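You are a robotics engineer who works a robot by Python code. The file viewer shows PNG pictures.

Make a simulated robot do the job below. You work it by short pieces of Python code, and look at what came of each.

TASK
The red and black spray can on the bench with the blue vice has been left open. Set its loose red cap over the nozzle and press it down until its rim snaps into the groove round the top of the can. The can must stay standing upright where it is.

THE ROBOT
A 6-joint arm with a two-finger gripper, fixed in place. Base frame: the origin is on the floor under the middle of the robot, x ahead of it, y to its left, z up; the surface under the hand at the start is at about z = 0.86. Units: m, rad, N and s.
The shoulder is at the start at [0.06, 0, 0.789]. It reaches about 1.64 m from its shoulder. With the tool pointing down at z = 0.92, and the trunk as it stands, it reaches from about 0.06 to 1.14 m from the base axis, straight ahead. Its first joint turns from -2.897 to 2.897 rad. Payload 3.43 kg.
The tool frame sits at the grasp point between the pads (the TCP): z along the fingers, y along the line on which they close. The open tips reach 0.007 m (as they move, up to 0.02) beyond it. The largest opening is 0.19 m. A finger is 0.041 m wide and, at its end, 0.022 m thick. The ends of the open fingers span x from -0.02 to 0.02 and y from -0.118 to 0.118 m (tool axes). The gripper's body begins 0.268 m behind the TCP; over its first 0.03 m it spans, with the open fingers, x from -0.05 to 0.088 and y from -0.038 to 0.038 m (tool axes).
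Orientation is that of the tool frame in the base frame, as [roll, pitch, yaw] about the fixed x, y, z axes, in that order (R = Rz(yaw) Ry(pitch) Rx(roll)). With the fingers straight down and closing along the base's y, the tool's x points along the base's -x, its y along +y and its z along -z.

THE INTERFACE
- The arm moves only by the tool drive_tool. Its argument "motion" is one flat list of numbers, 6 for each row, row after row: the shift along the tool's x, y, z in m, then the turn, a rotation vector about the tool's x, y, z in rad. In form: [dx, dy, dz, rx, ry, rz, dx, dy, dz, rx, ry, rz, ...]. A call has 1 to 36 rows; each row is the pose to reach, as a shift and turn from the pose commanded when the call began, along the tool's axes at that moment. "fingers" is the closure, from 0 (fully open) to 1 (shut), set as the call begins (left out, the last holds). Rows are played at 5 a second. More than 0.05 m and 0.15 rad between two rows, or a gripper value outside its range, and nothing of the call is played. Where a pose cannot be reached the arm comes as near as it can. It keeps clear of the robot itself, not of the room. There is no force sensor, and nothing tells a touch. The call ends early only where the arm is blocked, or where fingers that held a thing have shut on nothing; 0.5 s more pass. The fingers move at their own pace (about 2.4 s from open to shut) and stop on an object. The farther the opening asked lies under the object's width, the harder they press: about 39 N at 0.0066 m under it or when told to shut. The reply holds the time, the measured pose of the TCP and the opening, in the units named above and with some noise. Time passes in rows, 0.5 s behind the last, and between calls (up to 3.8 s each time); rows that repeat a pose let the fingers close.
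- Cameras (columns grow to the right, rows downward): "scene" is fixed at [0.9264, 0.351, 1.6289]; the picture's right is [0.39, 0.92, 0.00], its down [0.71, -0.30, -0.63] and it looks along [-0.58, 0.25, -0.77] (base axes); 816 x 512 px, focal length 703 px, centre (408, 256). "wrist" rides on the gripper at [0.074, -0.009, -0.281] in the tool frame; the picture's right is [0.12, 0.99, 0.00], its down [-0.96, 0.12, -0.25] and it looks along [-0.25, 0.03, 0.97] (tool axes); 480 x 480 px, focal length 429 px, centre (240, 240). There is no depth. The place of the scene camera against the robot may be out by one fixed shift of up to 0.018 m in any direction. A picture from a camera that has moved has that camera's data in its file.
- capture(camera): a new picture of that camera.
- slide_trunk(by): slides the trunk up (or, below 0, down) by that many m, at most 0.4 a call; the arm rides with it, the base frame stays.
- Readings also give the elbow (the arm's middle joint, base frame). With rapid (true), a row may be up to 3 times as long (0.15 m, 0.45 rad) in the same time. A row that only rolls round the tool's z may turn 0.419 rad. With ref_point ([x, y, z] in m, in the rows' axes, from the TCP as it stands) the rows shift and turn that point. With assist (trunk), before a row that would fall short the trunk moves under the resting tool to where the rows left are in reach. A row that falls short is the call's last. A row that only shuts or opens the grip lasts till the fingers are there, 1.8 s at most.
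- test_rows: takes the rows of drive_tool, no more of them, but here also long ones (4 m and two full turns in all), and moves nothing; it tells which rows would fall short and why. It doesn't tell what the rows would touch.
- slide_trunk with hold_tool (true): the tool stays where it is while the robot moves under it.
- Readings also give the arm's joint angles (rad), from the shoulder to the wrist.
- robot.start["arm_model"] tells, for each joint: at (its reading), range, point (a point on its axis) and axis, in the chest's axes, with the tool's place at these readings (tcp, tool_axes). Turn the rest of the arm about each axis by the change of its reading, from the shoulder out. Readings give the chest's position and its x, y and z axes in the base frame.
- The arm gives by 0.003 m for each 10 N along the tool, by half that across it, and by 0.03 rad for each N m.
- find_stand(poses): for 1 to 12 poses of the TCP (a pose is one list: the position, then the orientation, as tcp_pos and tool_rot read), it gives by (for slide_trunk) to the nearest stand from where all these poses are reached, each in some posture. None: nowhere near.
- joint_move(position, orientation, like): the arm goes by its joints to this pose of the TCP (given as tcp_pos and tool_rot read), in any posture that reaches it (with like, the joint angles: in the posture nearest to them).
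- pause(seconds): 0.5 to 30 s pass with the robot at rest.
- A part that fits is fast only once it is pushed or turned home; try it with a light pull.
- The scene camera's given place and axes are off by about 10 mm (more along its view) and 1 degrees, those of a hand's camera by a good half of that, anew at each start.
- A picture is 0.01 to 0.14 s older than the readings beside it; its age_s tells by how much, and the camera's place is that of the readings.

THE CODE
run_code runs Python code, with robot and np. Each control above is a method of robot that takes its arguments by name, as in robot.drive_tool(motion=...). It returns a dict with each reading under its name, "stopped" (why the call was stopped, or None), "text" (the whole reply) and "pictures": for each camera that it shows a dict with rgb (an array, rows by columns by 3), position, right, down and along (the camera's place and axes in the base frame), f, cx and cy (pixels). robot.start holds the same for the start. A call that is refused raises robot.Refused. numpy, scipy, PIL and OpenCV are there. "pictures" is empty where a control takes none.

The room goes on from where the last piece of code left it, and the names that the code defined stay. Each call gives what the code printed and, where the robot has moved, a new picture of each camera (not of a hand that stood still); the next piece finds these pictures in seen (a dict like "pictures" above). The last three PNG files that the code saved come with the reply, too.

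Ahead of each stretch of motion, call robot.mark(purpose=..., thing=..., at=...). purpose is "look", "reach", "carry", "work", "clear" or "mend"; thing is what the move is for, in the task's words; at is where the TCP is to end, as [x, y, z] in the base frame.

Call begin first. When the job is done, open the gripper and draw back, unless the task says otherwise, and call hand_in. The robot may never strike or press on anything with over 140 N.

Request:
begin()

```text
The code runs in /workdir/runs/start0.
clock: 0.0
tcp_pos: [0.636, 0.3877, 1.2337]
tool_rot: [3.14, 0.0, -3.141]
gripper_width: 0.19
joint angles: [-0.592, 0.237, 0.0, 1.065, 0.0, 1.84, 0.592]
elbow: [0.2348, 0.1164, 1.4644]
trunk travel left (down, up): [-0.164, 0.076]
chest position: [0.0007, -0.0006, 0.7892]
chest axes: [[1.0, 0.0, -0.0001], [0.0, 1.0, -0.0002], [0.0001, 0.0002, 1.0]]
at 0 s; pictures: scene, wrist
```

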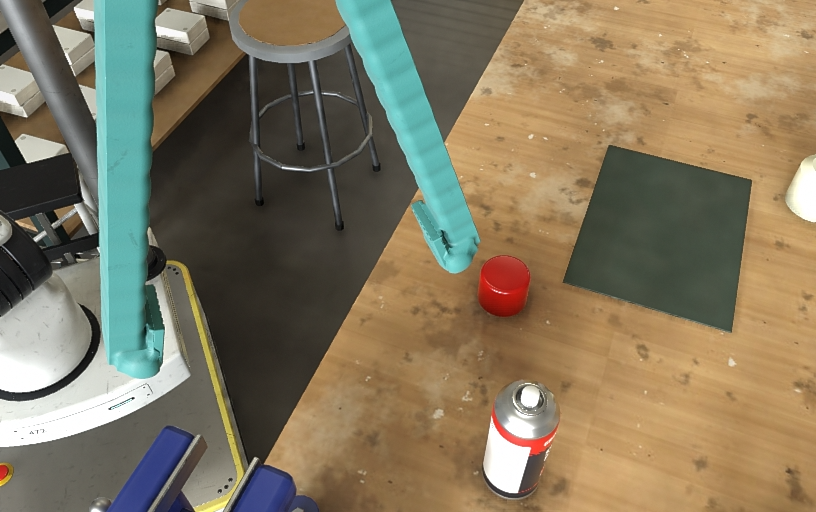

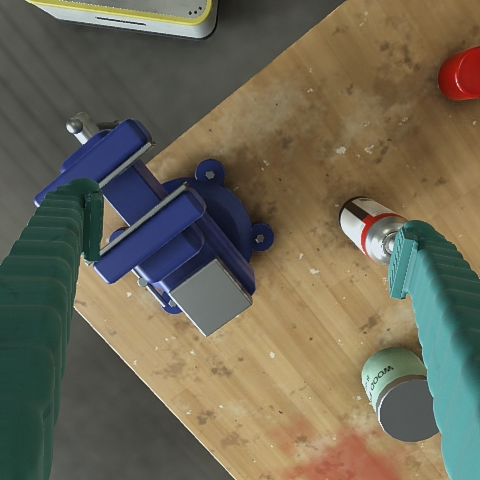

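```python
from PIL import Image
import cv2
s=robot.start
print({k:v for k,v in s.items() if k not in('pictures',)})
for c,p in s['pictures'].items():
    print(c,{k:v for k,v in p.items() if k!='rgb'})
def crop(p,box,k,name):
    im=Image.fromarray(np.asarray(p['rgb']).astype(np.uint8)).crop(box)
    im=im.resize((im.width*k,im.height*k),Image.BICUBIC); im.save(name)
P=s['pictures']
crop(P['scene'],(460,240,560,330),9,'a.png')
crop(P['scene'],(460,365,590,512),7,'b.png')
crop(P['wrist'],(300,20,480,320),4,'c.png')
```

```text
{'stopped': None, 'text': 'clock: 0.0\ntcp_pos: [0.636, 0.3877, 1.2337]\ntool_rot: [3.14, 0.0, -3.141]\ngripper_width: 0.19\njoint angles: [-0.592, 0.237, 0.0, 1.065, 0.0, 1.84, 0.592]\nelbow: [0.2348, 0.1164, 1.4644]\ntrunk travel left (down, up): [-0.164, 0.076]\nchest position: [0.0007, -0.0006, 0.7892]\nchest axes: [[1.0, 0.0, -0.0001], [0.0, 1.0, -0.0002], [0.0001, 0.0002, 1.0]]', 'clock': 0.0, 'tcp_pos': [0.636, 0.3877, 1.2337], 'tool_rot': [3.14, 0.0, -3.141], 'gripper_width': 0.19, 'joint angles': [-0.592, 0.237, 0.0, 1.065, 0.0, 1.84, 0.592], 'elbow': [0.2348, 0.1164, 1.4644], 'trunk travel left (down, up)': [-0.164, 0.076], 'chest position': [0.0007, -0.0006, 0.7892], 'chest axes': [[1.0, 0.0, -0.0001], [0.0, 1.0, -0.0002], [0.0001, 0.0002, 1.0]], 'arm_model': {'at': [-0.59132, 0.23719, 0.0, 1.0643, -0.00017, 1.84028, 0.59079], 'range': [[-2.86234, 2.86234], [-1.46608, 2.05949], [0.0, 0.0], [0.03491, 2.56563], [-2.86234, 2.86234], [-2.00713, 2.00713], [-3.00197, 3.00197]], 'point': [[0.06, -0.0001, -0.2143], [0.06, -0.0002, 0.0001], [0.1013, 0.0276, 0.2064], [0.2363, 0.1182, 0.6767], [0.357, 0.1992, 0.7663], [0.6358, 0.3864, 0.8591], [0.6358, 0.3864, 0.7891]], 'axis': [[0.0001, 0.0002, -1.0], [-0.5575, 0.8302, 0.0001], [0.0, 0.0, 0.0], [-0.5575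, 0.8302, 0.0001], [0.8002, 0.5373, 0.2663], [-0.5575, 0.8302, 0.0], [0.0002, 0.0001, -1.0]], 'slides': [False, False, False, False, False, False, False], 'tcp': [0.6359, 0.3865, 0.4441], 'tool_axes': [[-1.0, -0.0005, -0.0002], [-0.0005, 1.0, 0.0001], [0.0002, 0.0001, -1.0]]}}
scene {'position': array([0.9264, 0.351 , 1.6289]), 'right': array([0.388 , 0.9216, 0.    ]), 'down': array([ 0.7133, -0.3003, -0.6333]), 'along': array([-0.5837,  0.2457, -0.7739]), 'f': 703.4, 'cx': 408.0, 'cy': 256.0, 'age_s': 0.042}
wrist {'position': array([0.5624, 0.3786, 1.5138]), 'right': array([-1.202e-01,  9.927e-01,  4.000e-04]), 'down': array([0.9619, 0.1164, 0.2473]), 'along': array([ 0.2455,  0.0301, -0.969 ]), 'f': 429.1, 'cx': 240.0, 'cy': 240.0, 'age_s': 0.027}
at 0 s; pictures: a.png, b.png, c.png
```

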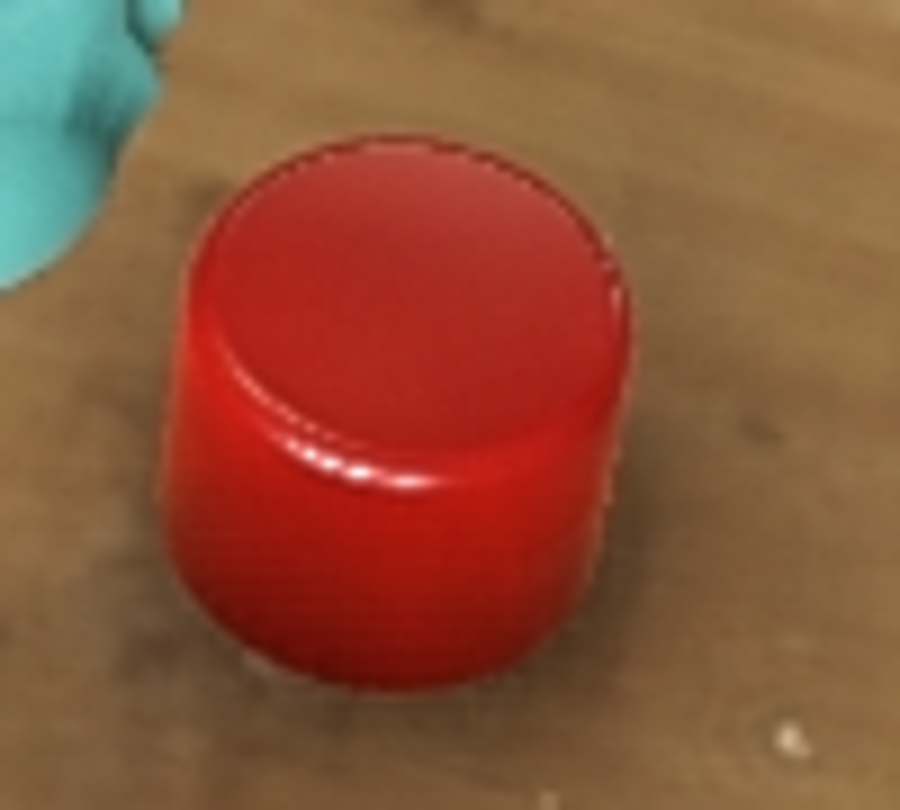

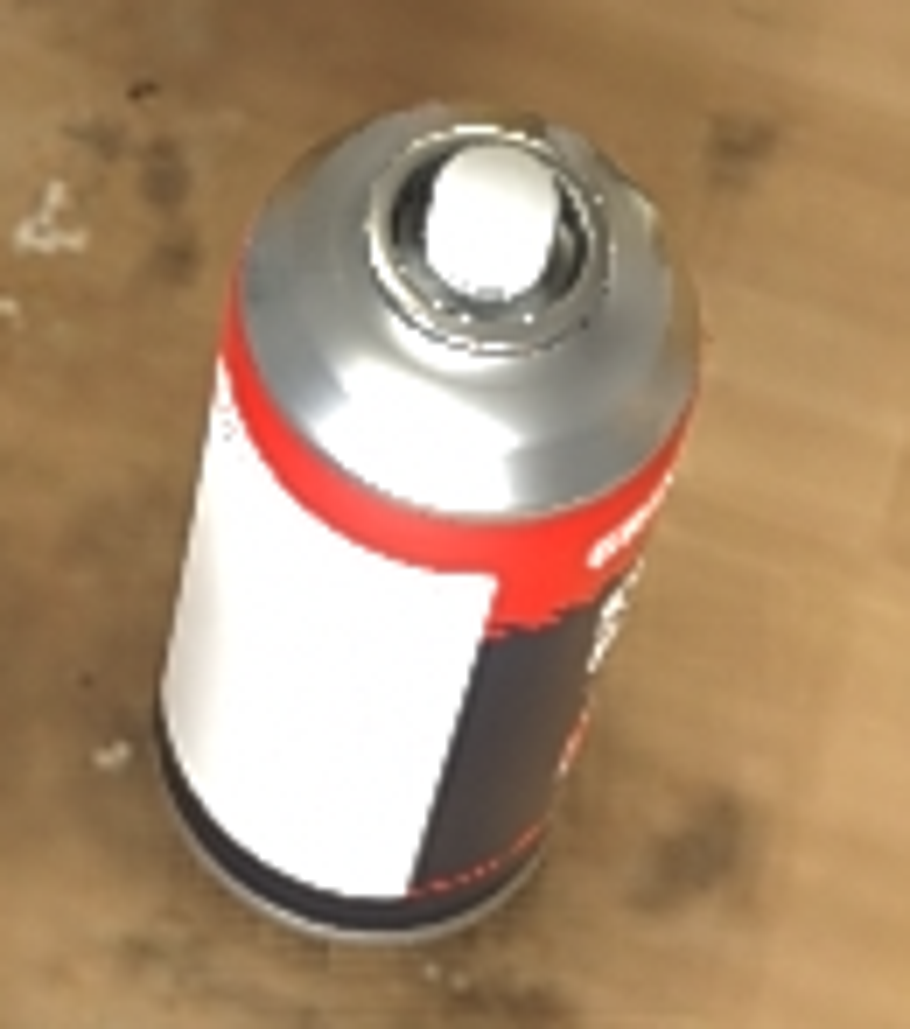

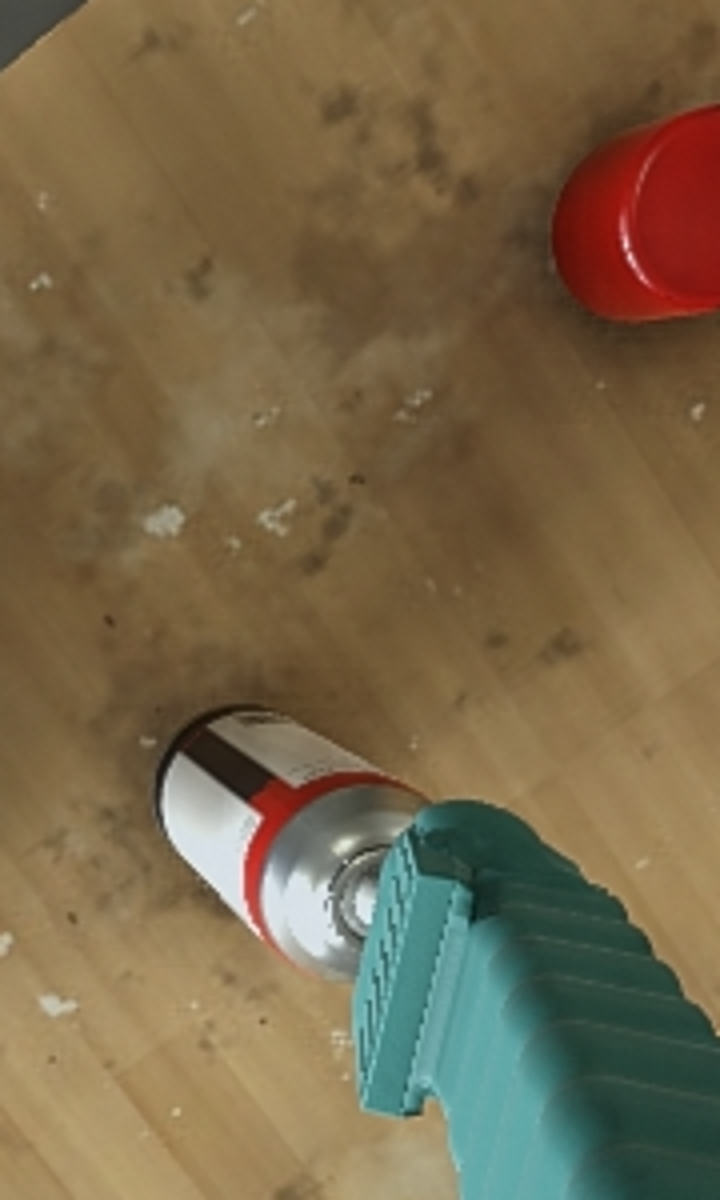

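```python
from scipy.spatial.transform import Rotation as Rot
from scipy.optimize import least_squares
def ray(p,u,v):
    d=np.array(p['along'])+np.array(p['right'])*(u-p['cx'])/p['f']+np.array(p['down'])*(v-p['cy'])/p['f']
    return np.array(p['position']),d/np.linalg.norm(d)
def onz(p,u,v,z):
    o,d=ray(p,u,v); return o+d*(z-o[2])/d[2]
def proj(p,X):
    d=np.asarray(X)-np.array(p['position'])
    z=d@np.array(p['along'])
    return np.stack([p['cx']+p['f']*(d@np.array(p['right']))/z,p['cy']+p['f']*(d@np.array(p['down']))/z],-1)
def tri(rs):
    A=sum(np.eye(3)-np.outer(d,d) for o,d in rs); b=sum((np.eye(3)-np.outer(d,d))@o for o,d in rs)
    X=np.linalg.solve(A,b); return X,[np.linalg.norm(np.cross(X-o,d)) for o,d in rs]
S,W=P['scene'],P['wrist']
for (a,b) in [((438,413),(341,150.3)),((467,398),(369.5,149)),((476,472.3),(337,205.3)),((480.5,378),(389,139.8)),((547.8,322.3),(474.3,122.8))]:
    print(tri([ray(S,*a),ray(W,*b)]),onz(S,*a,.86),onz(W,*b,.86))
print('cap top',[onz(S,460+415/9,240+305/9,z) for z in (.9,.91,.92)])
print('cap bottom',onz(S,460+385/9,240+525/9,.86))
print('can bottom',onz(S,460+355/7,365+755/7,.86), onz(W,300+232/4,20+790/4,.86))
print('can top',tri([ray(S,460+488/7,365+238/7),ray(W,300+385/4,20+897/4)]))
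crop(S,(380,230,700,512),4,'a.png')
crop(W,(240,0,480,480),3,'b.png')
```

```text
(array([0.57312338, 0.53870738, 0.8360634 ]), [np.float64(0.0010859788780839751), np.float64(0.0010859788780840747)]) [0.58368985 0.5341229  0.86      ] [0.57273297 0.5319766  0.86      ]
(array([0.56589678, 0.58302008, 0.83037709]), [np.float64(0.00031060949253014654), np.float64(0.0003106094925301266)]) [0.57922697 0.57472424 0.86      ] [0.56574956 0.57384943 0.86      ]
(array([0.65883562, 0.54811597, 0.83562877]), [np.float64(0.0013954826708393448), np.float64(0.0013954826708394044)]) [0.66695248 0.5434544  0.86      ] [0.65531723 0.5406381  0.86      ]
(array([0.54855477, 0.60985065, 0.83352315]), [np.float64(0.0008529493128523728), np.float64(0.0008529493128522275)]) [0.56098616 0.602101   0.86      ] [0.54911952 0.59998502 0.86      ]
(array([0.50816006, 0.73232347, 0.83537191]), [np.float64(1.2364937544924615e-05), np.float64(1.2364937544884993e-05)]) [0.52114454 0.7204754  0.86      ] [0.51012765 0.7194961  0.86      ]
cap top [array([0.45451876, 0.6892519 , 0.9       ]), array([0.46099264, 0.68461132, 0.91      ]), array([0.46746652, 0.67997074, 0.92      ])]
cap bottom [0.46384593 0.68412601 0.86      ]
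can bottom [0.68272714 0.57925129 0.86      ] [0.67027814 0.57635547 0.86      ]
can top (array([0.67238447, 0.58474973, 1.01101186]), [np.float64(0.0016928817045133548), np.float64(0.00169288170451318)])
at 0 s; pictures: a.png, b.png
```

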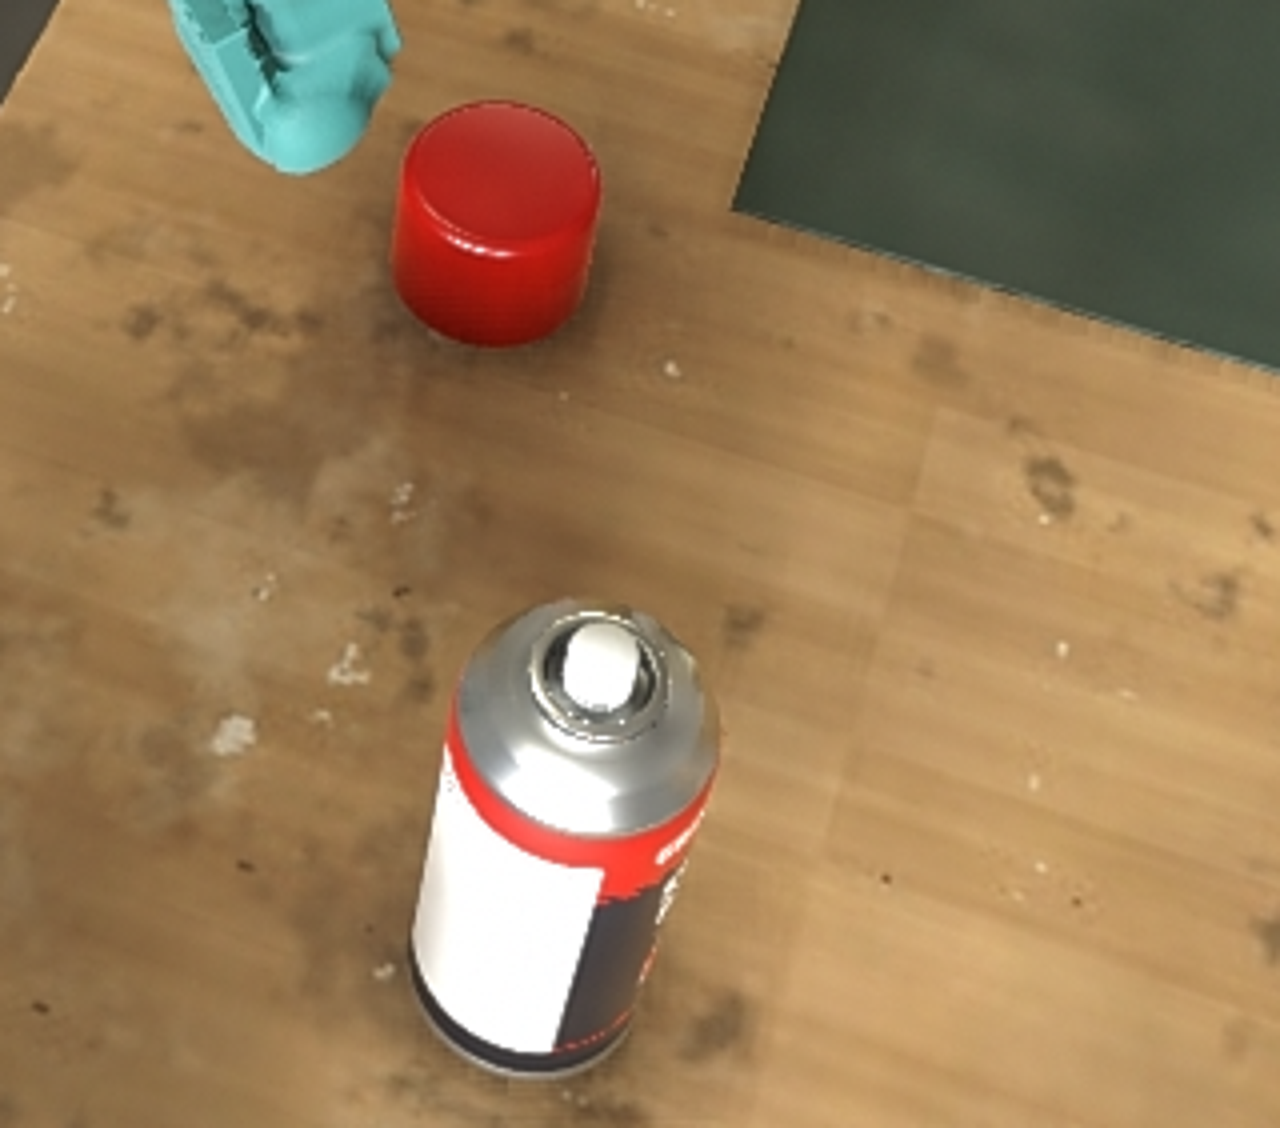

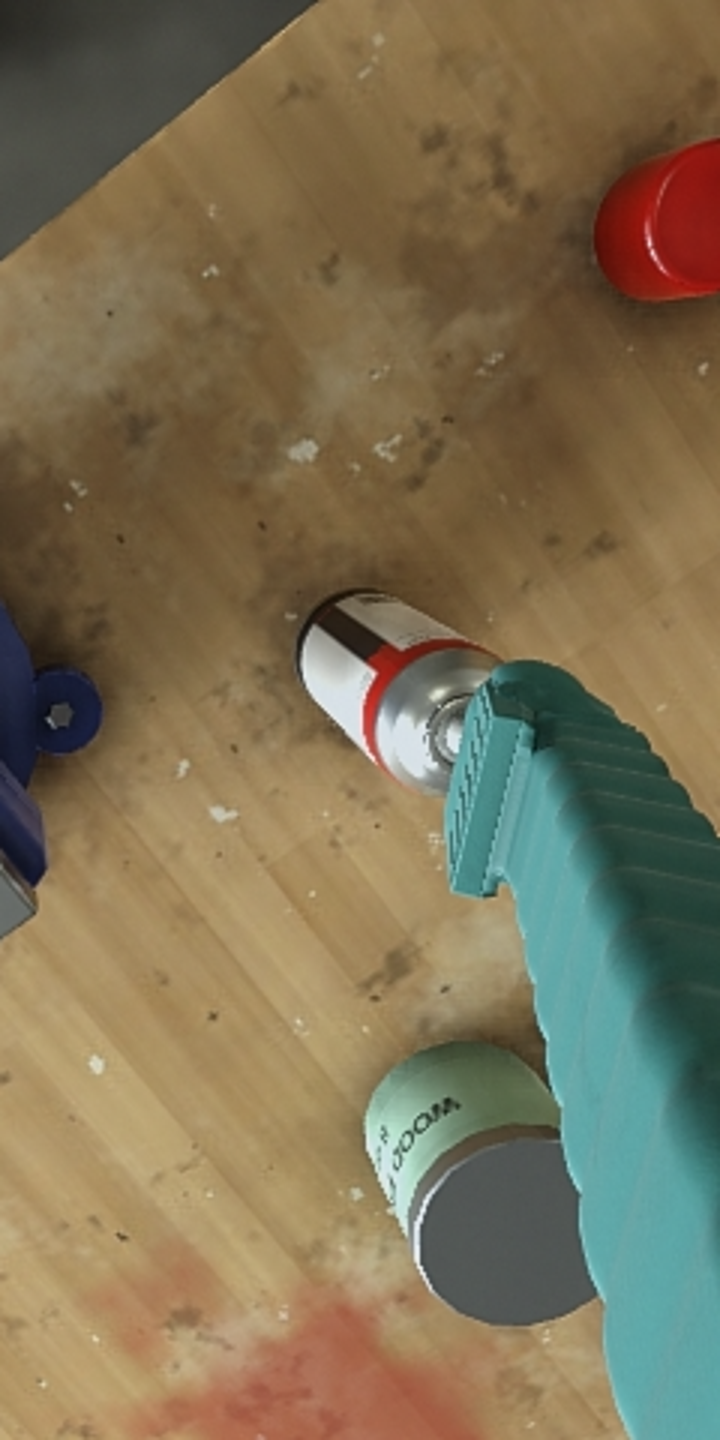

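```python
np.set_printoptions(precision=4,suppress=True)
def Rof(r): return Rot.from_euler('xyz',r['tool_rot'])
def snap(n=6):
    out={'pos':[],'rot':[],'w':[]}
    for cam in('wrist','scene'):
        ims=[];ps=[]
        for i in range(n):
            r=robot.capture(camera=cam)
            p=r['pictures'][cam]; ims.append(np.asarray(p['rgb']).astype(float)); ps.append(p)
            if 'tcp_pos' in r:
                out['pos'].append(r['tcp_pos']); out['rot'].append(r['tool_rot']); out['w'].append(r['gripper_width'])
        q=dict(ps[0]); q['rgb']=np.mean(ims,0)
        for k in('position','right','down','along'): q[k]=np.mean([p[k] for p in ps],0)
        q['sd']=np.std([p['position'] for p in ps],0); q['imsd']=np.std(ims,0).mean()
        out[cam]=q
    out['last']=r
    return out
V=[snap()]
v=V[0]; print(v['last']['text']); print(np.array(v['pos']),np.array(v['rot']),v['wrist']['sd'],v['wrist']['imsd'],v['wrist']['position'])
def Rdown(yaw): return Rot.from_euler('z',yaw)*Rot.from_matrix(np.diag([-1.,1,-1]))
def rows_from(p0,R0,poses):
    out=[]
    for p,R in poses:
        out+=list(R0.inv().apply(np.array(p)-p0))+list((R0.inv()*R).as_rotvec())
    return [float(x) for x in out]
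p0=np.array(s['tcp_pos']);R0=Rof(s)
Rg=Rdown(np.radians(-41.5))
print(robot.test_rows(motion=rows_from(p0,R0,[([.455,.68,1.02],Rg),([.455,.68,.89],Rg),([.455,.68,1.12],Rg),([.67,.577,1.12],Rg),([.67,.577,1.02],Rg)]))['text'])
```

```text
taken
[] [] [0. 0. 0.] 3.371460123366564 [0.5624 0.3786 1.5138]
every row is in reach
at 0 s; pictures: scene, wrist
```

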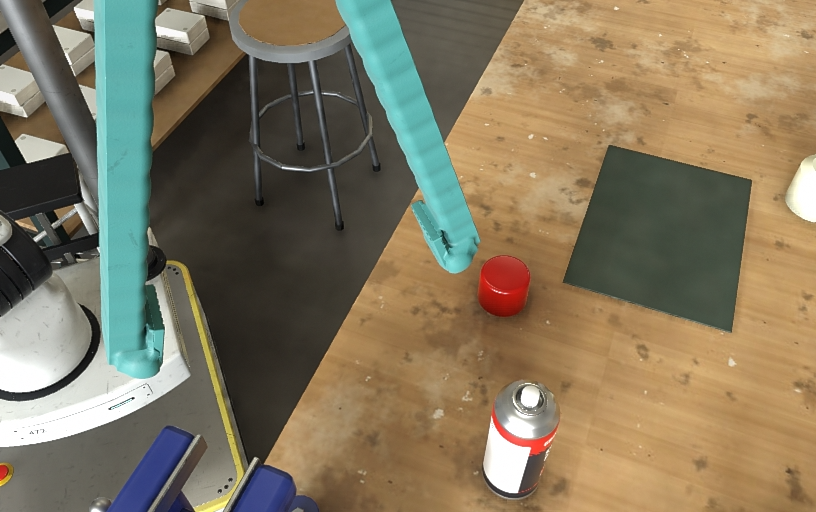

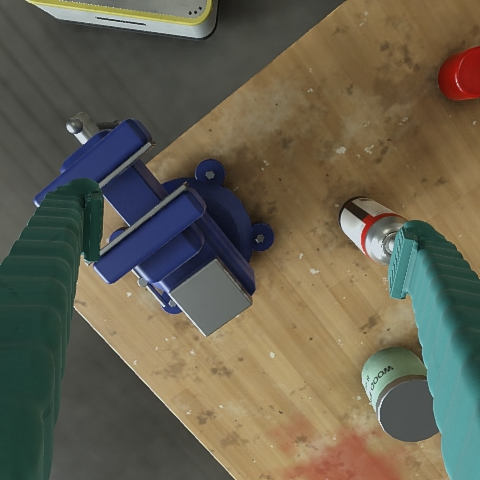

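```python
cmd={'p':np.array([0.6362,0.3872,1.2335]),'R':Rdown(0.0005)}
LOG=[]
V[0]['r']=s
def play(poses,fingers=None,**kw):
    m=rows_from(cmd['p'],cmd['R'],poses)
    a=dict(motion=m,**kw)
    if fingers is not None: a['fingers']=fingers
    r=robot.drive_tool(**a)
    cmd['p']=np.array(poses[-1][0],float); cmd['R']=poses[-1][1]
    LOG.append((cmd['p'].copy(),cmd['R'],r))
    print(r['text']); print('stopped',r['stopped'],'| meas-cmd',np.array(r['tcp_pos'])-cmd['p'],(Rof(r)*cmd['R'].inv()).as_rotvec())
    return r
def line(p1,R1,n,p0=None,R0=None):
    p0=cmd['p'] if p0 is None else np.array(p0); R0=cmd['R'] if R0 is None else R0
    rv=(R0.inv()*R1).as_rotvec(); out=[]
    for i in range(1,n+1):
        t=i/n; u=t*t*(3-2*t)
        out.append((p0+(np.array(p1)-p0)*u,R0*Rot.from_rotvec(rv*u)))
    return out
robot.mark(purpose='reach',thing='red cap',at=[.455,.68,.895])
r=play(line([.455,.68,1.0],Rg,15),fingers=0.40)
v=snap(); v['r']=r; V.append(v)
```

```text
clock: 3.5
tcp_pos: [0.4548, 0.6804, 0.9987]
tool_rot: [3.141, 0.003, 2.413]
gripper_width: 0.1138
joint angles: [-1.047, 0.326, 0.0, 1.396, -0.003, 1.419, 1.773]
elbow: [0.1956, 0.238, 1.4422]
joints allow a turn about the tool's z of: [1.222, -4.712]
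trunk travel left (down, up): [-0.164, 0.076]
chest position: [0.0007, -0.0005, 0.7892]
chest axes: [[1.0, 0.0, 0.0], [0.0, 1.0, -0.0003], [0.0, 0.0003, 1.0]]
stopped None | meas-cmd [-0.0002  0.0004 -0.0013] [-0.0015 -0.0026 -0.0043]
at 4 s; pictures: scene, wrist
```

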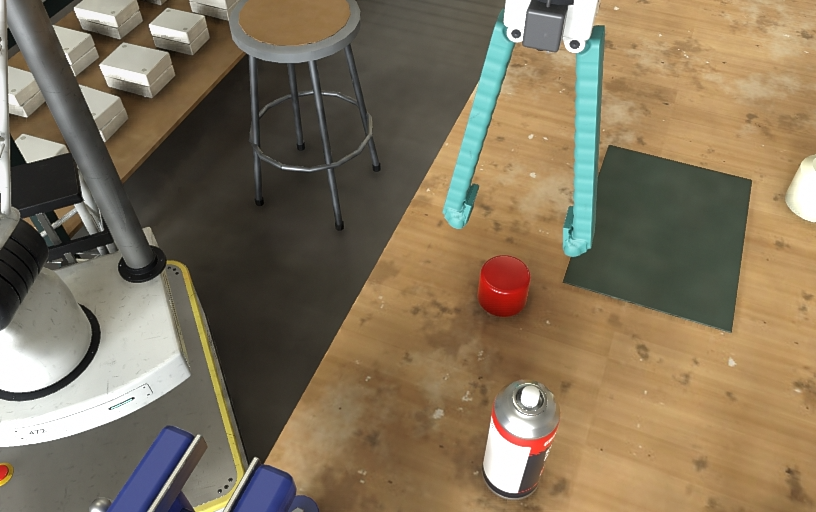

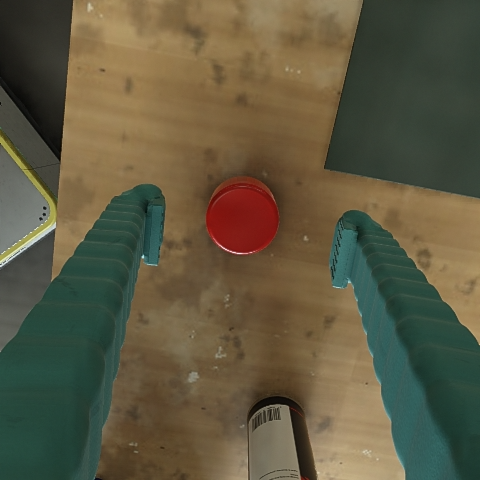

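```python
def Cm(p):
    M=np.stack([p['right'],p['down'],p['along']],1); U,_,Vt=np.linalg.svd(M); return U@Vt
def corr(p,x):
    M=Cm(p); q=dict(p); q['position']=np.array(p['position'])+M@x[:3]
    M2=M@Rot.from_rotvec(x[3:6]).as_matrix(); q['right'],q['down'],q['along']=M2.T; return q
RES=0.001; X0,Y0=0.1,0.25; NX,NY=900,900
def rect(p,z):
    gx,gy=np.meshgrid(X0+RES*np.arange(NX),Y0+RES*np.arange(NY))
    uv=proj(p,np.stack([gx,gy,np.full_like(gx,z)],-1)).astype(np.float32)
    im=cv2.remap(p['rgb'].astype(np.float32),uv[...,0]-.5,uv[...,1]-.5,cv2.INTER_CUBIC,borderValue=0)
    return im
def wood(im):
    r,g,b=im[...,0],im[...,1],im[...,2]
    return (r>g)&(g>b-3)&(r<1.75*g)&(r>35)
def hp(im):
    g=np.log(np.clip(im,1,None)+10); return (cv2.GaussianBlur(g,(0,0),1.0)-cv2.GaussianBlur(g,(0,0),6)).astype(np.float32)
def match(pa,pb,z,h=18,sr=22,step=18,th=.75):
    A,B=rect(pa,z),rect(pb,z); ma,mb=wood(A),wood(B); a,b=hp(A),hp(B); out=[]
    for j in range(h+sr+8,NY-h-sr-8,step):
        for i in range(h+sr+8,NX-h-sr-8,step):
            if ma[j-h-6:j+h+7,i-h-6:i+h+7].mean()<.985 or not mb[j,i]: continue
            c=cv2.matchTemplate(b[j-h-sr:j+h+sr+1,i-h-sr:i+h+sr+1],a[j-h:j+h+1,i-h:i+h+1],cv2.TM_CCOEFF_NORMED)
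            y,x=np.unravel_index(c.argmax(),c.shape)
            if c[y,x]<th or not(0<x<2*sr and 0<y<2*sr): continue
            jj,ii=j+y-sr,i+x-sr
            if mb[jj-h-6:jj+h+7,ii-h-6:ii+h+7].mean()<.985: continue
            g=np.array([c[y,x+1]-c[y,x-1],c[y+1,x]-c[y-1,x]])/2
            hxy=(c[y+1,x+1]+c[y-1,x-1]-c[y+1,x-1]-c[y-1,x+1])/4
            H=np.array([[c[y,x+1]+c[y,x-1]-2*c[y,x],hxy],[hxy,c[y+1,x]+c[y-1,x]-2*c[y,x]]])
            if np.linalg.eigvalsh(H).max()>-.03: continue
            d=-np.linalg.solve(H,g)
            out.append((proj(pa,[X0+RES*i,Y0+RES*j,z]),proj(pb,[X0+RES*(ii+d[0]),Y0+RES*(jj+d[1]),z])))
    return np.array(out).reshape(-1,2,2)
def onzv(p,uv,z):
    d=np.array(p['along'])+np.outer((uv[:,0]-p['cx'])/p['f'],p['right'])+np.outer((uv[:,1]-p['cy'])/p['f'],p['down'])
    return np.array(p['position'])+d*((z-p['position'][2])/d[:,2])[:,None]
M={}
M[(0,1)]=match(V[0]['wrist'],V[1]['wrist'],.86)
M[(0,'s')]=match(V[0]['wrist'],V[1]['scene'],.86)
M[(1,'s')]=match(V[1]['wrist'],V[1]['scene'],.86)
print({k:len(m) for k,m in M.items()})
T=np.array([np.r_[tri([ray(V[0]['wrist'],*a),ray(V[1]['wrist'],*b)])[0],tri([ray(V[0]['wrist'],*a),ray(V[1]['wrist'],*b)])[1][0]] for a,b in M[(0,1)]]); print(T.mean(0),T.std(0))
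for v in V:
    R=Rof(v['r']); print(R.inv().apply(v['wrist']['position']-v['r']['tcp_pos']), (R.inv()*Rot.from_matrix(Cm(v['wrist']))).as_rotvec(), v['r']['pictures']['wrist']['position'],v['wrist']['position'],v['wrist']['sd'])
crop(V[1]['wrist'],(110,150,390,310),5,'a.png')
crop(V[1]['scene'],(420,150,620,330),6,'b.png')
```

```text
{(0, 1): 102, (0, 's'): 164, (1, 's'): 98}
[0.5749 0.5627 0.8692 0.0027] [0.0458 0.0697 0.0013 0.0002]
[ 0.0736 -0.0086 -0.2801] [-0.2033 -0.182   1.4426] [0.5624 0.3786 1.5138] [0.5624 0.3786 1.5138] [0. 0. 0.]
Traceback (most recent call last):
  File "code5", line 45, in <module>
    R=Rof(v['r']); print(R.inv().apply(v['wrist']['position']-v['r']['tcp_pos']), (R.inv()*Rot.from_matrix(Cm(v['wrist']))).as_rotvec(), v['r']['pictures']['wrist']['position'],v['wrist']['position'],v['wrist']['sd'])
                                                                                                                                         ~~~~~~~~~~~~~~~~~~^^^^^^^^^
KeyError: 'wrist'
at 4 s; pictures: none, as the robot has not moved
```

```python
for v in V:
    R=Rof(v['r']); print(R.inv().apply(v['wrist']['position']-v['r']['tcp_pos']), (R.inv()*Rot.from_matrix(Cm(v['wrist']))).as_rotvec(),v['wrist']['position'],v['wrist']['sd'])
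def cams(x):
    c={'s':corr(V[1]['scene'],x[6:12])}
    for i,v in enumerate(V): c[i]=corr(v['wrist'],x[:6]+x[13+6*i:19+6*i])
    return c
def res(x):
    c=cams(x); z=x[12]; o=[]
    for (a,b),m in M.items():
        o.append(((onzv(c[a],m[:,0],z)-onzv(c[b],m[:,1],z))[:,:2]/.0006).ravel())
    o+=[x[:3]/.005,x[3:6]/.01,x[6:9]/.014,x[9:12]/.017,[(z-.86)/.005]]
    for i in range(len(V)): o+=[x[13+6*i:16+6*i]/.0005,x[16+6*i:19+6*i]/.001]
    return np.concatenate(o)
x=np.zeros(13+6*len(V)); x[12]=.86
f=least_squares(res,x,loss='soft_l1',x_scale=.01); xb=f.x; sd=np.sqrt(np.diag(np.linalg.inv(f.jac.T@f.jac)))
print(xb[:13],sd[:13],xb[13:],np.std(f.fun))
C=cams(xb)
crop(V[1]['wrist'],(110,150,390,310),5,'a.png')
crop(V[1]['scene'],(420,150,620,330),6,'b.png')
```

```text
[ 0.0736 -0.0086 -0.2801] [-0.2033 -0.182   1.4426] [0.5624 0.3786 1.5138] [0. 0. 0.]
[ 0.0734 -0.0089 -0.2814] [-0.2045 -0.1823  1.4417] [0.3934 0.7231 1.2799] [0. 0. 0.]
[-0.0026  0.0002  0.0029 -0.0068 -0.0044  0.0008 -0.0076  0.0055  0.0081
  0.0098  0.0004  0.011   0.865 ] [0.0034 0.003  0.0048 0.0013 0.0022 0.0066 0.0027 0.0039 0.0043 0.001
 0.0044 0.0053 0.0049] [-0.      0.      0.     -0.0001 -0.      0.0004 -0.     -0.      0.
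  0.0001  0.     -0.0003] 0.6977711778482991
at 4 s; pictures: a.png, b.png
```

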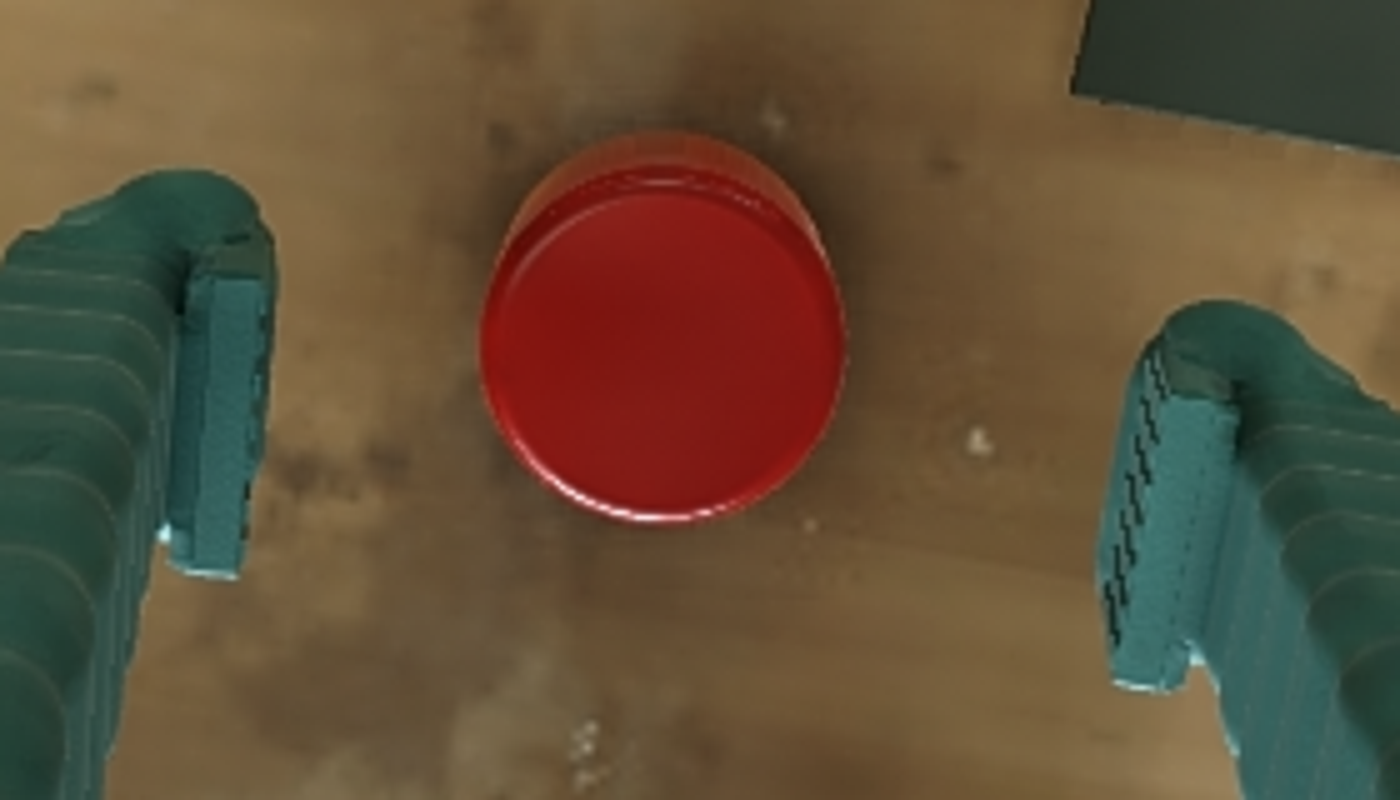

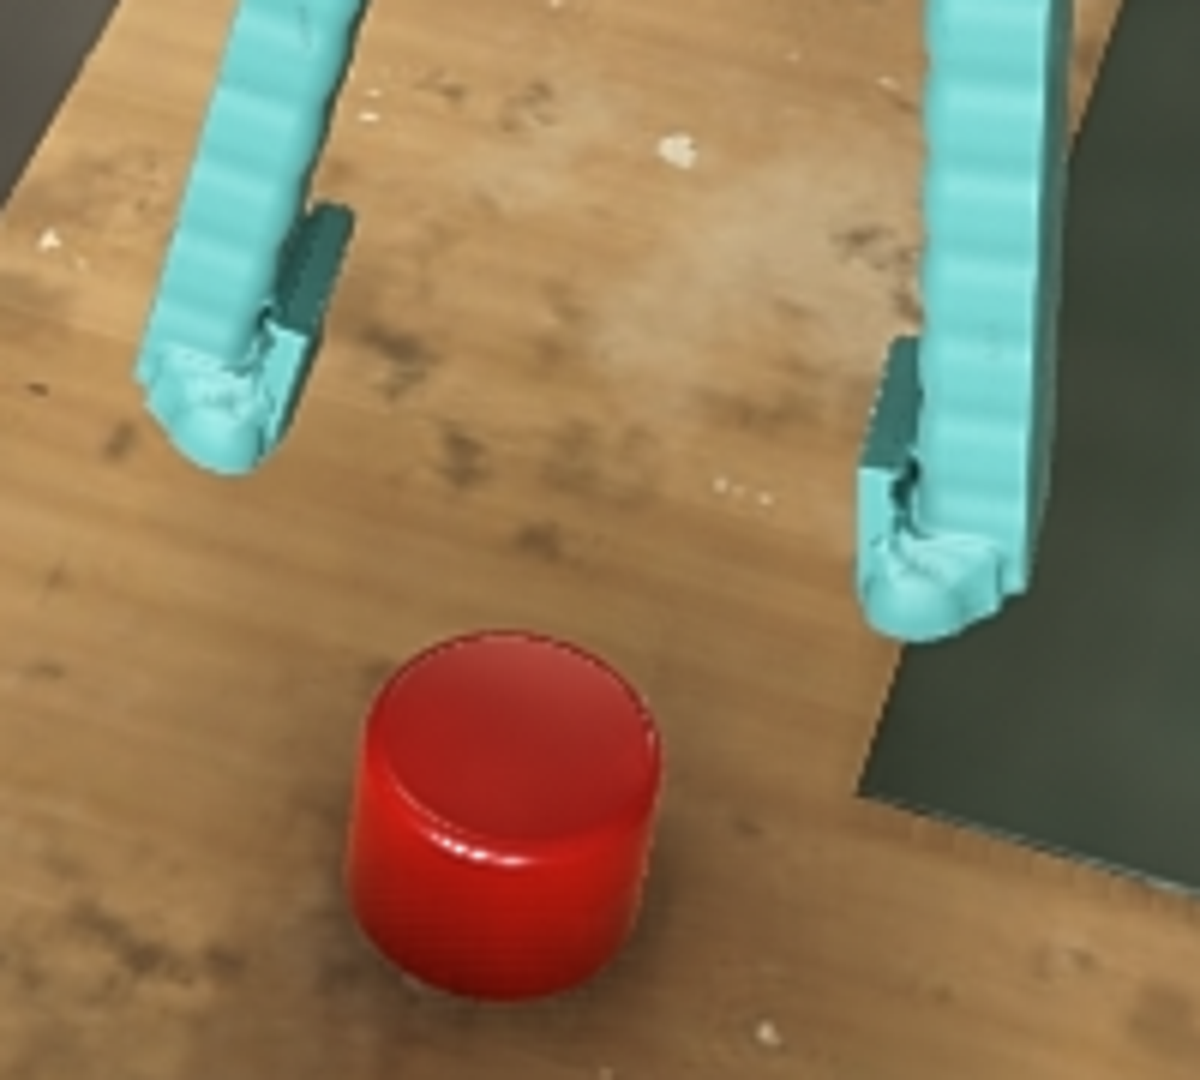

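```python
def toolpose(i,x):
    # tool pose from the (noise-corrected) nominal wrist camera pose
    q=corr(V[i]['wrist'],x[13+6*i:19+6*i]); R=Rot.from_matrix(Cm(q))*Rtc.inv()
    return q['position']-R.apply(ptc),R
ptc=np.array([.0735,-.0088,-.2808]); Rtc=Rot.from_rotvec([-.2039,-.1821,1.4421])
sg=np.array([[1,-1],[-1,-1],[1,1],[-1,1]])
FW=np.array([[265,280],[240,580],[1170,394],[1112,686]])/5+[110,150]
FS=np.array([[354,210],[308,336],[893,336],[860,467]])/6+[420,150]
def res2(y):
    x=y[3:]; c=cams(x); p,R=toolpose(1,x)
    pts=p+R.apply(np.c_[sg*y[:2],np.full(4,y[2])])
    return np.r_[res(x),((proj(c[1],pts)-FW)/.7).ravel(),((proj(c['s'],pts)-FS)/.5).ravel(),(y[1]-.057)/.001]
f=least_squares(res2,np.r_[.02,.057,-.015,xb],loss='soft_l1',x_scale=.01); yb=f.x; xb=yb[3:]; sd=np.sqrt(np.diag(np.linalg.inv(f.jac.T@f.jac)))
print(yb[:16],sd[:16],f.fun[-17:]); C=cams(xb)
TH=np.linspace(0,2*np.pi,120,endpoint=False)
def circ(c,r,z): return np.c_[c[0]+r*np.cos(TH),c[1]+r*np.sin(TH),np.full(len(TH),z)]
def capmodel(c,r,z0,h,fil=.004):
    return np.vstack([circ(c,r,z0)]+[circ(c,r-fil+fil*np.cos(a),z0+h-fil+fil*np.sin(a)) for a in np.linspace(0,np.pi/2,5)])
def hulld(p,X,pts):
    h=cv2.convexHull(proj(p,X).astype(np.float32))
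    return np.array([cv2.pointPolygonTest(h,(float(a),float(b)),True) for a,b in pts])
from scipy.ndimage import map_coordinates
from scipy.spatial import ConvexHull
def hulld(p,X,pts):
    e=ConvexHull(proj(p,X)).equations
    return (pts@e[:,:2].T+e[:,2]).max(1)
def rededge(p,c,rmin,rmax,angs):
    im=p['rgb']; out=[]
    for a in np.radians(angs):
        rr=np.arange(rmin,rmax,.1); u=c[0]+rr*np.cos(a); v=c[1]+rr*np.sin(a)
        ch=[map_coordinates(im[...,k],[v-.5,u-.5],order=1) for k in range(3)]
        q=ch[0]-1.85*ch[1]; idx=np.where(q>0)[0]
        if len(idx) and idx[-1]<len(rr)-3: out.append((u[idx[-1]],v[idx[-1]]))
    return np.array(out)
eW=rededge(C[1],(243,215),25,48,np.arange(0,360,6)); eS=rededge(C['s'],(504,286),15,40,np.arange(0,360,6))
zt=xb[12]
g=least_squares(lambda q:np.r_[hulld(C[1],capmodel(q[:2],q[2],zt,q[3]),eW),hulld(C['s'],capmodel(q[:2],q[2],zt,q[3]),eS)],[.455,.68,.032,.05],loss='soft_l1',f_scale=.4,x_scale=.01)
cap=g.x; print('cap',cap,np.std(g.fun),zt)
def overlay(p,box,k,curves,name,pts=None):
    im=np.array(Image.fromarray(np.clip(p['rgb'],0,255).astype(np.uint8)).crop(box).resize(((box[2]-box[0])*k,(box[3]-box[1])*k),Image.BICUBIC))
    for X in curves:
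        for u in (proj(p,X)-box[:2])*k: cv2.circle(im,(int(u[0]),int(u[1])),1,(0,255,0),-1)
    if pts is not None:
        for u in (pts-box[:2])*k: cv2.circle(im,(int(u[0]),int(u[1])),2,(0,0,255),-1)
    Image.fromarray(im).save(name)
overlay(C[1],(190,165,300,265),8,[circ(cap,cap[2],zt),circ(cap,cap[2],zt+cap[3]-.004)],'a.png',eW)
crop(C['s'],(470,370,575,505),9,'b.png')
crop(C[1],(230,380,330,480),8,'c.png')
```

```text
[ 0.0184  0.0535 -0.0314 -0.005   0.0037  0.0042 -0.0069 -0.0025 -0.0066
 -0.0054  0.0086  0.0064  0.0098 -0.0046  0.0053  0.8652] [0.0002 0.0002 0.0054 0.0005 0.0014 0.0052 0.0012 0.0014 0.0022 0.0015
 0.0035 0.0044 0.001  0.0018 0.0019 0.0054] [-0.4118  0.2592 -0.257  -0.2255 -0.173   0.1632  0.3004 -0.1356  1.0241
  0.2476 -0.225   0.5484  0.6708 -0.7881 -0.3192  0.2203 -3.5211]
cap [0.4602 0.672  0.0323 0.0498] 0.675071339296375 0.8652211708582022
at 4 s; pictures: a.png, b.png, c.png
```

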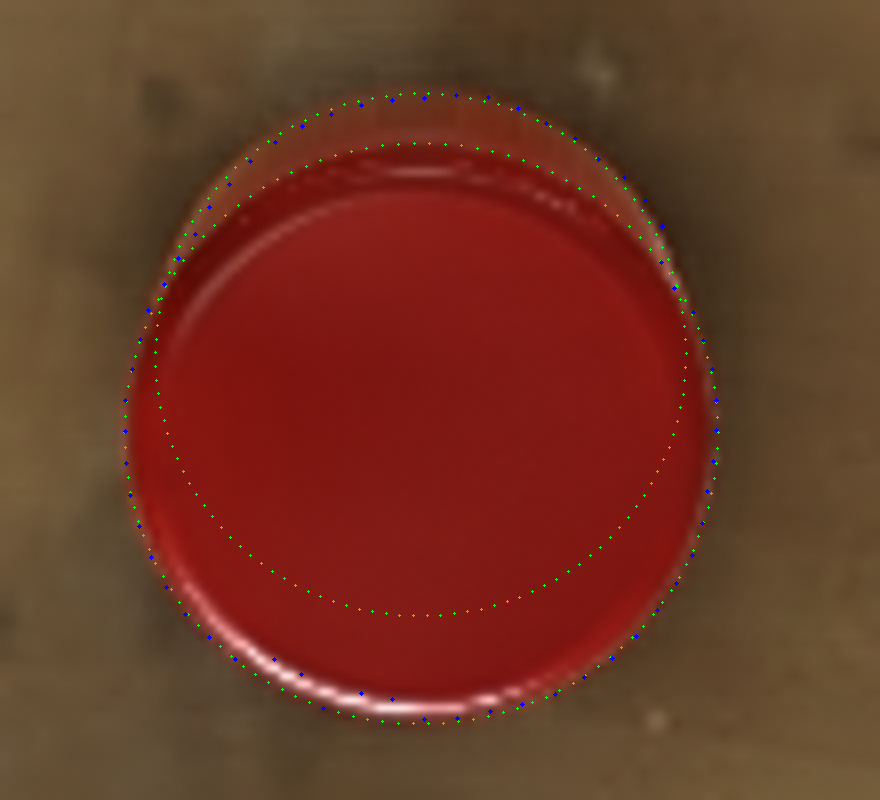

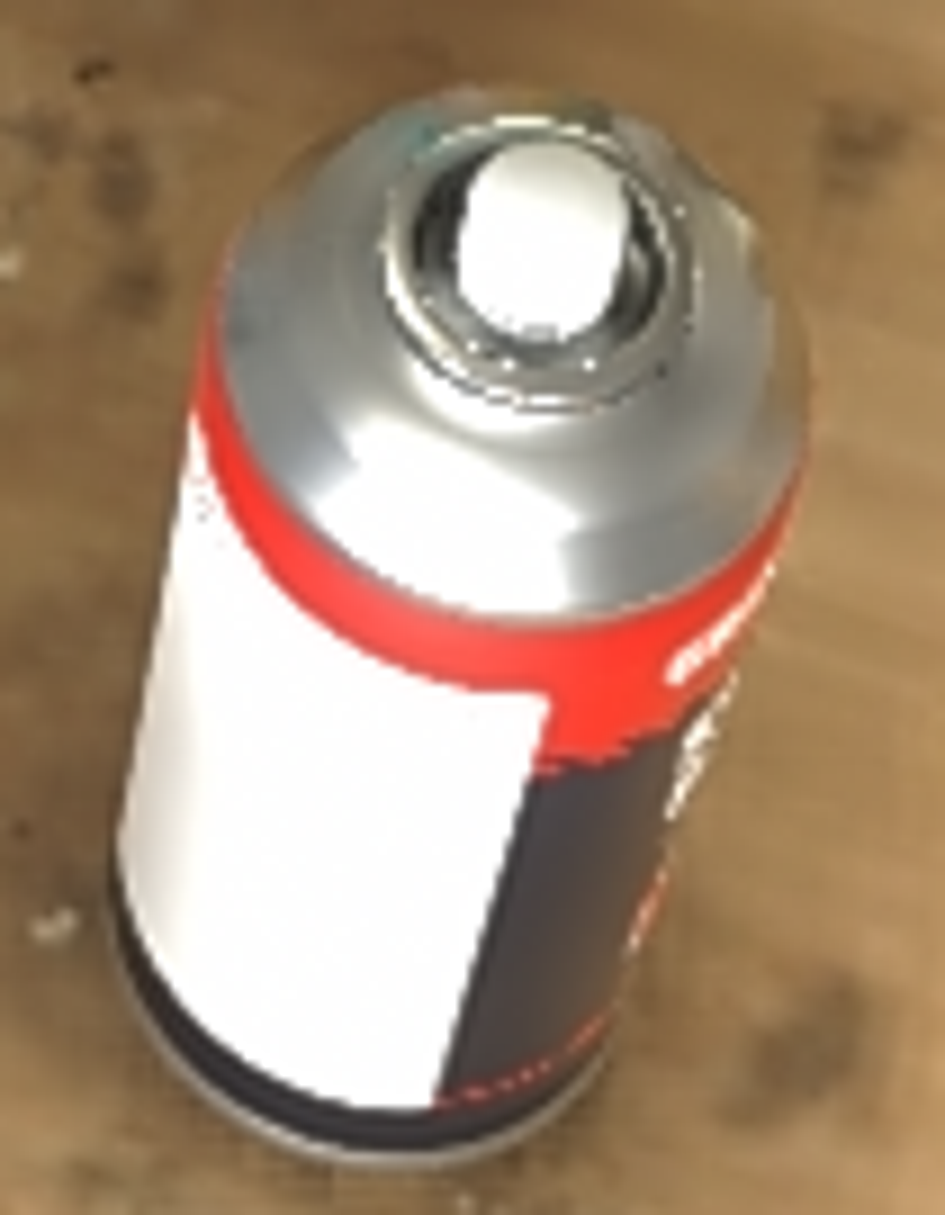

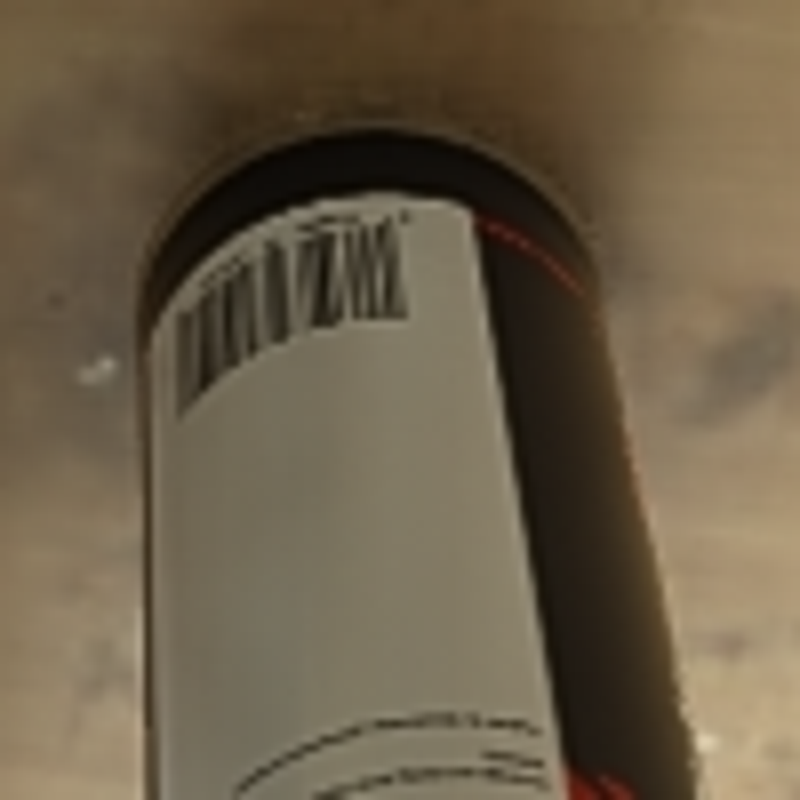

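```python
sh=np.array([[222,330],[240,420],[290,520],[360,578],[440,613],[540,630],[630,612],[710,570],[770,512]])/9+[470,370]
sil=np.array([[188,430],[165,560],[140,710],[118,840],[110,900],[140,1020],[220,1115],[300,1152],[400,1170],[500,1150],[580,1095],[630,1000],[690,840],[775,580],[808,430]])/9+[470,370]
silW=np.array([[142,780],[140,550],[138,340],[170,225],[260,145],[370,118],[480,142],[570,220],[607,310],[655,550],[705,780]])/8+[230,380]
ring=np.array([[385,250],[420,160],[530,113],[640,160],[698,270],[660,372],[550,412],[440,365]])/9+[470,370]
def canm(q): return np.vstack([circ(q,q[2],zt+.001),circ(q,q[2],zt+q[3])])
g=least_squares(lambda q:np.r_[hulld(C['s'],circ(q,q[2],zt+q[3]),sh),hulld(C['s'],canm(q),sil),hulld(C[1],canm(q),silW),hulld(C['s'],circ(q,q[4],zt+q[5]),ring)],[.67,.577,.033,.14,.016,.17],x_scale=.01)
can=g.x; print(can,np.std(g.fun))
for h in(.16,.17,.18,.19): print(h,(proj(C['s'],[can[0],can[1],zt+h])-[470,370])*9)
p,R=toolpose(1,xb)
cur=[p+R.apply([[sx,sy*yy,z] for yy in np.linspace(.055,.07,8)]) for sx in(-.0184,) for sy in(-1,1) for z in(-.0314,-.01,0,.01,.02)]
overlay(C['s'],(430,170,610,270),8,cur,'a.png')
crop(V[0]['scene'],(400,180,500,290),8,'b.png')
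crop(V[0]['scene'],(90,270,190,390),8,'c.png')
```

```text
[0.6776 0.5685 0.0321 0.149  0.0165 0.1665] 0.5683177925267369
0.16 [531.4362 291.0552]
0.17 [543.6262 244.1923]
0.18 [556.1077 196.2091]
0.19 [568.8912 147.0649]
at 4 s; pictures: a.png, b.png, c.png
```

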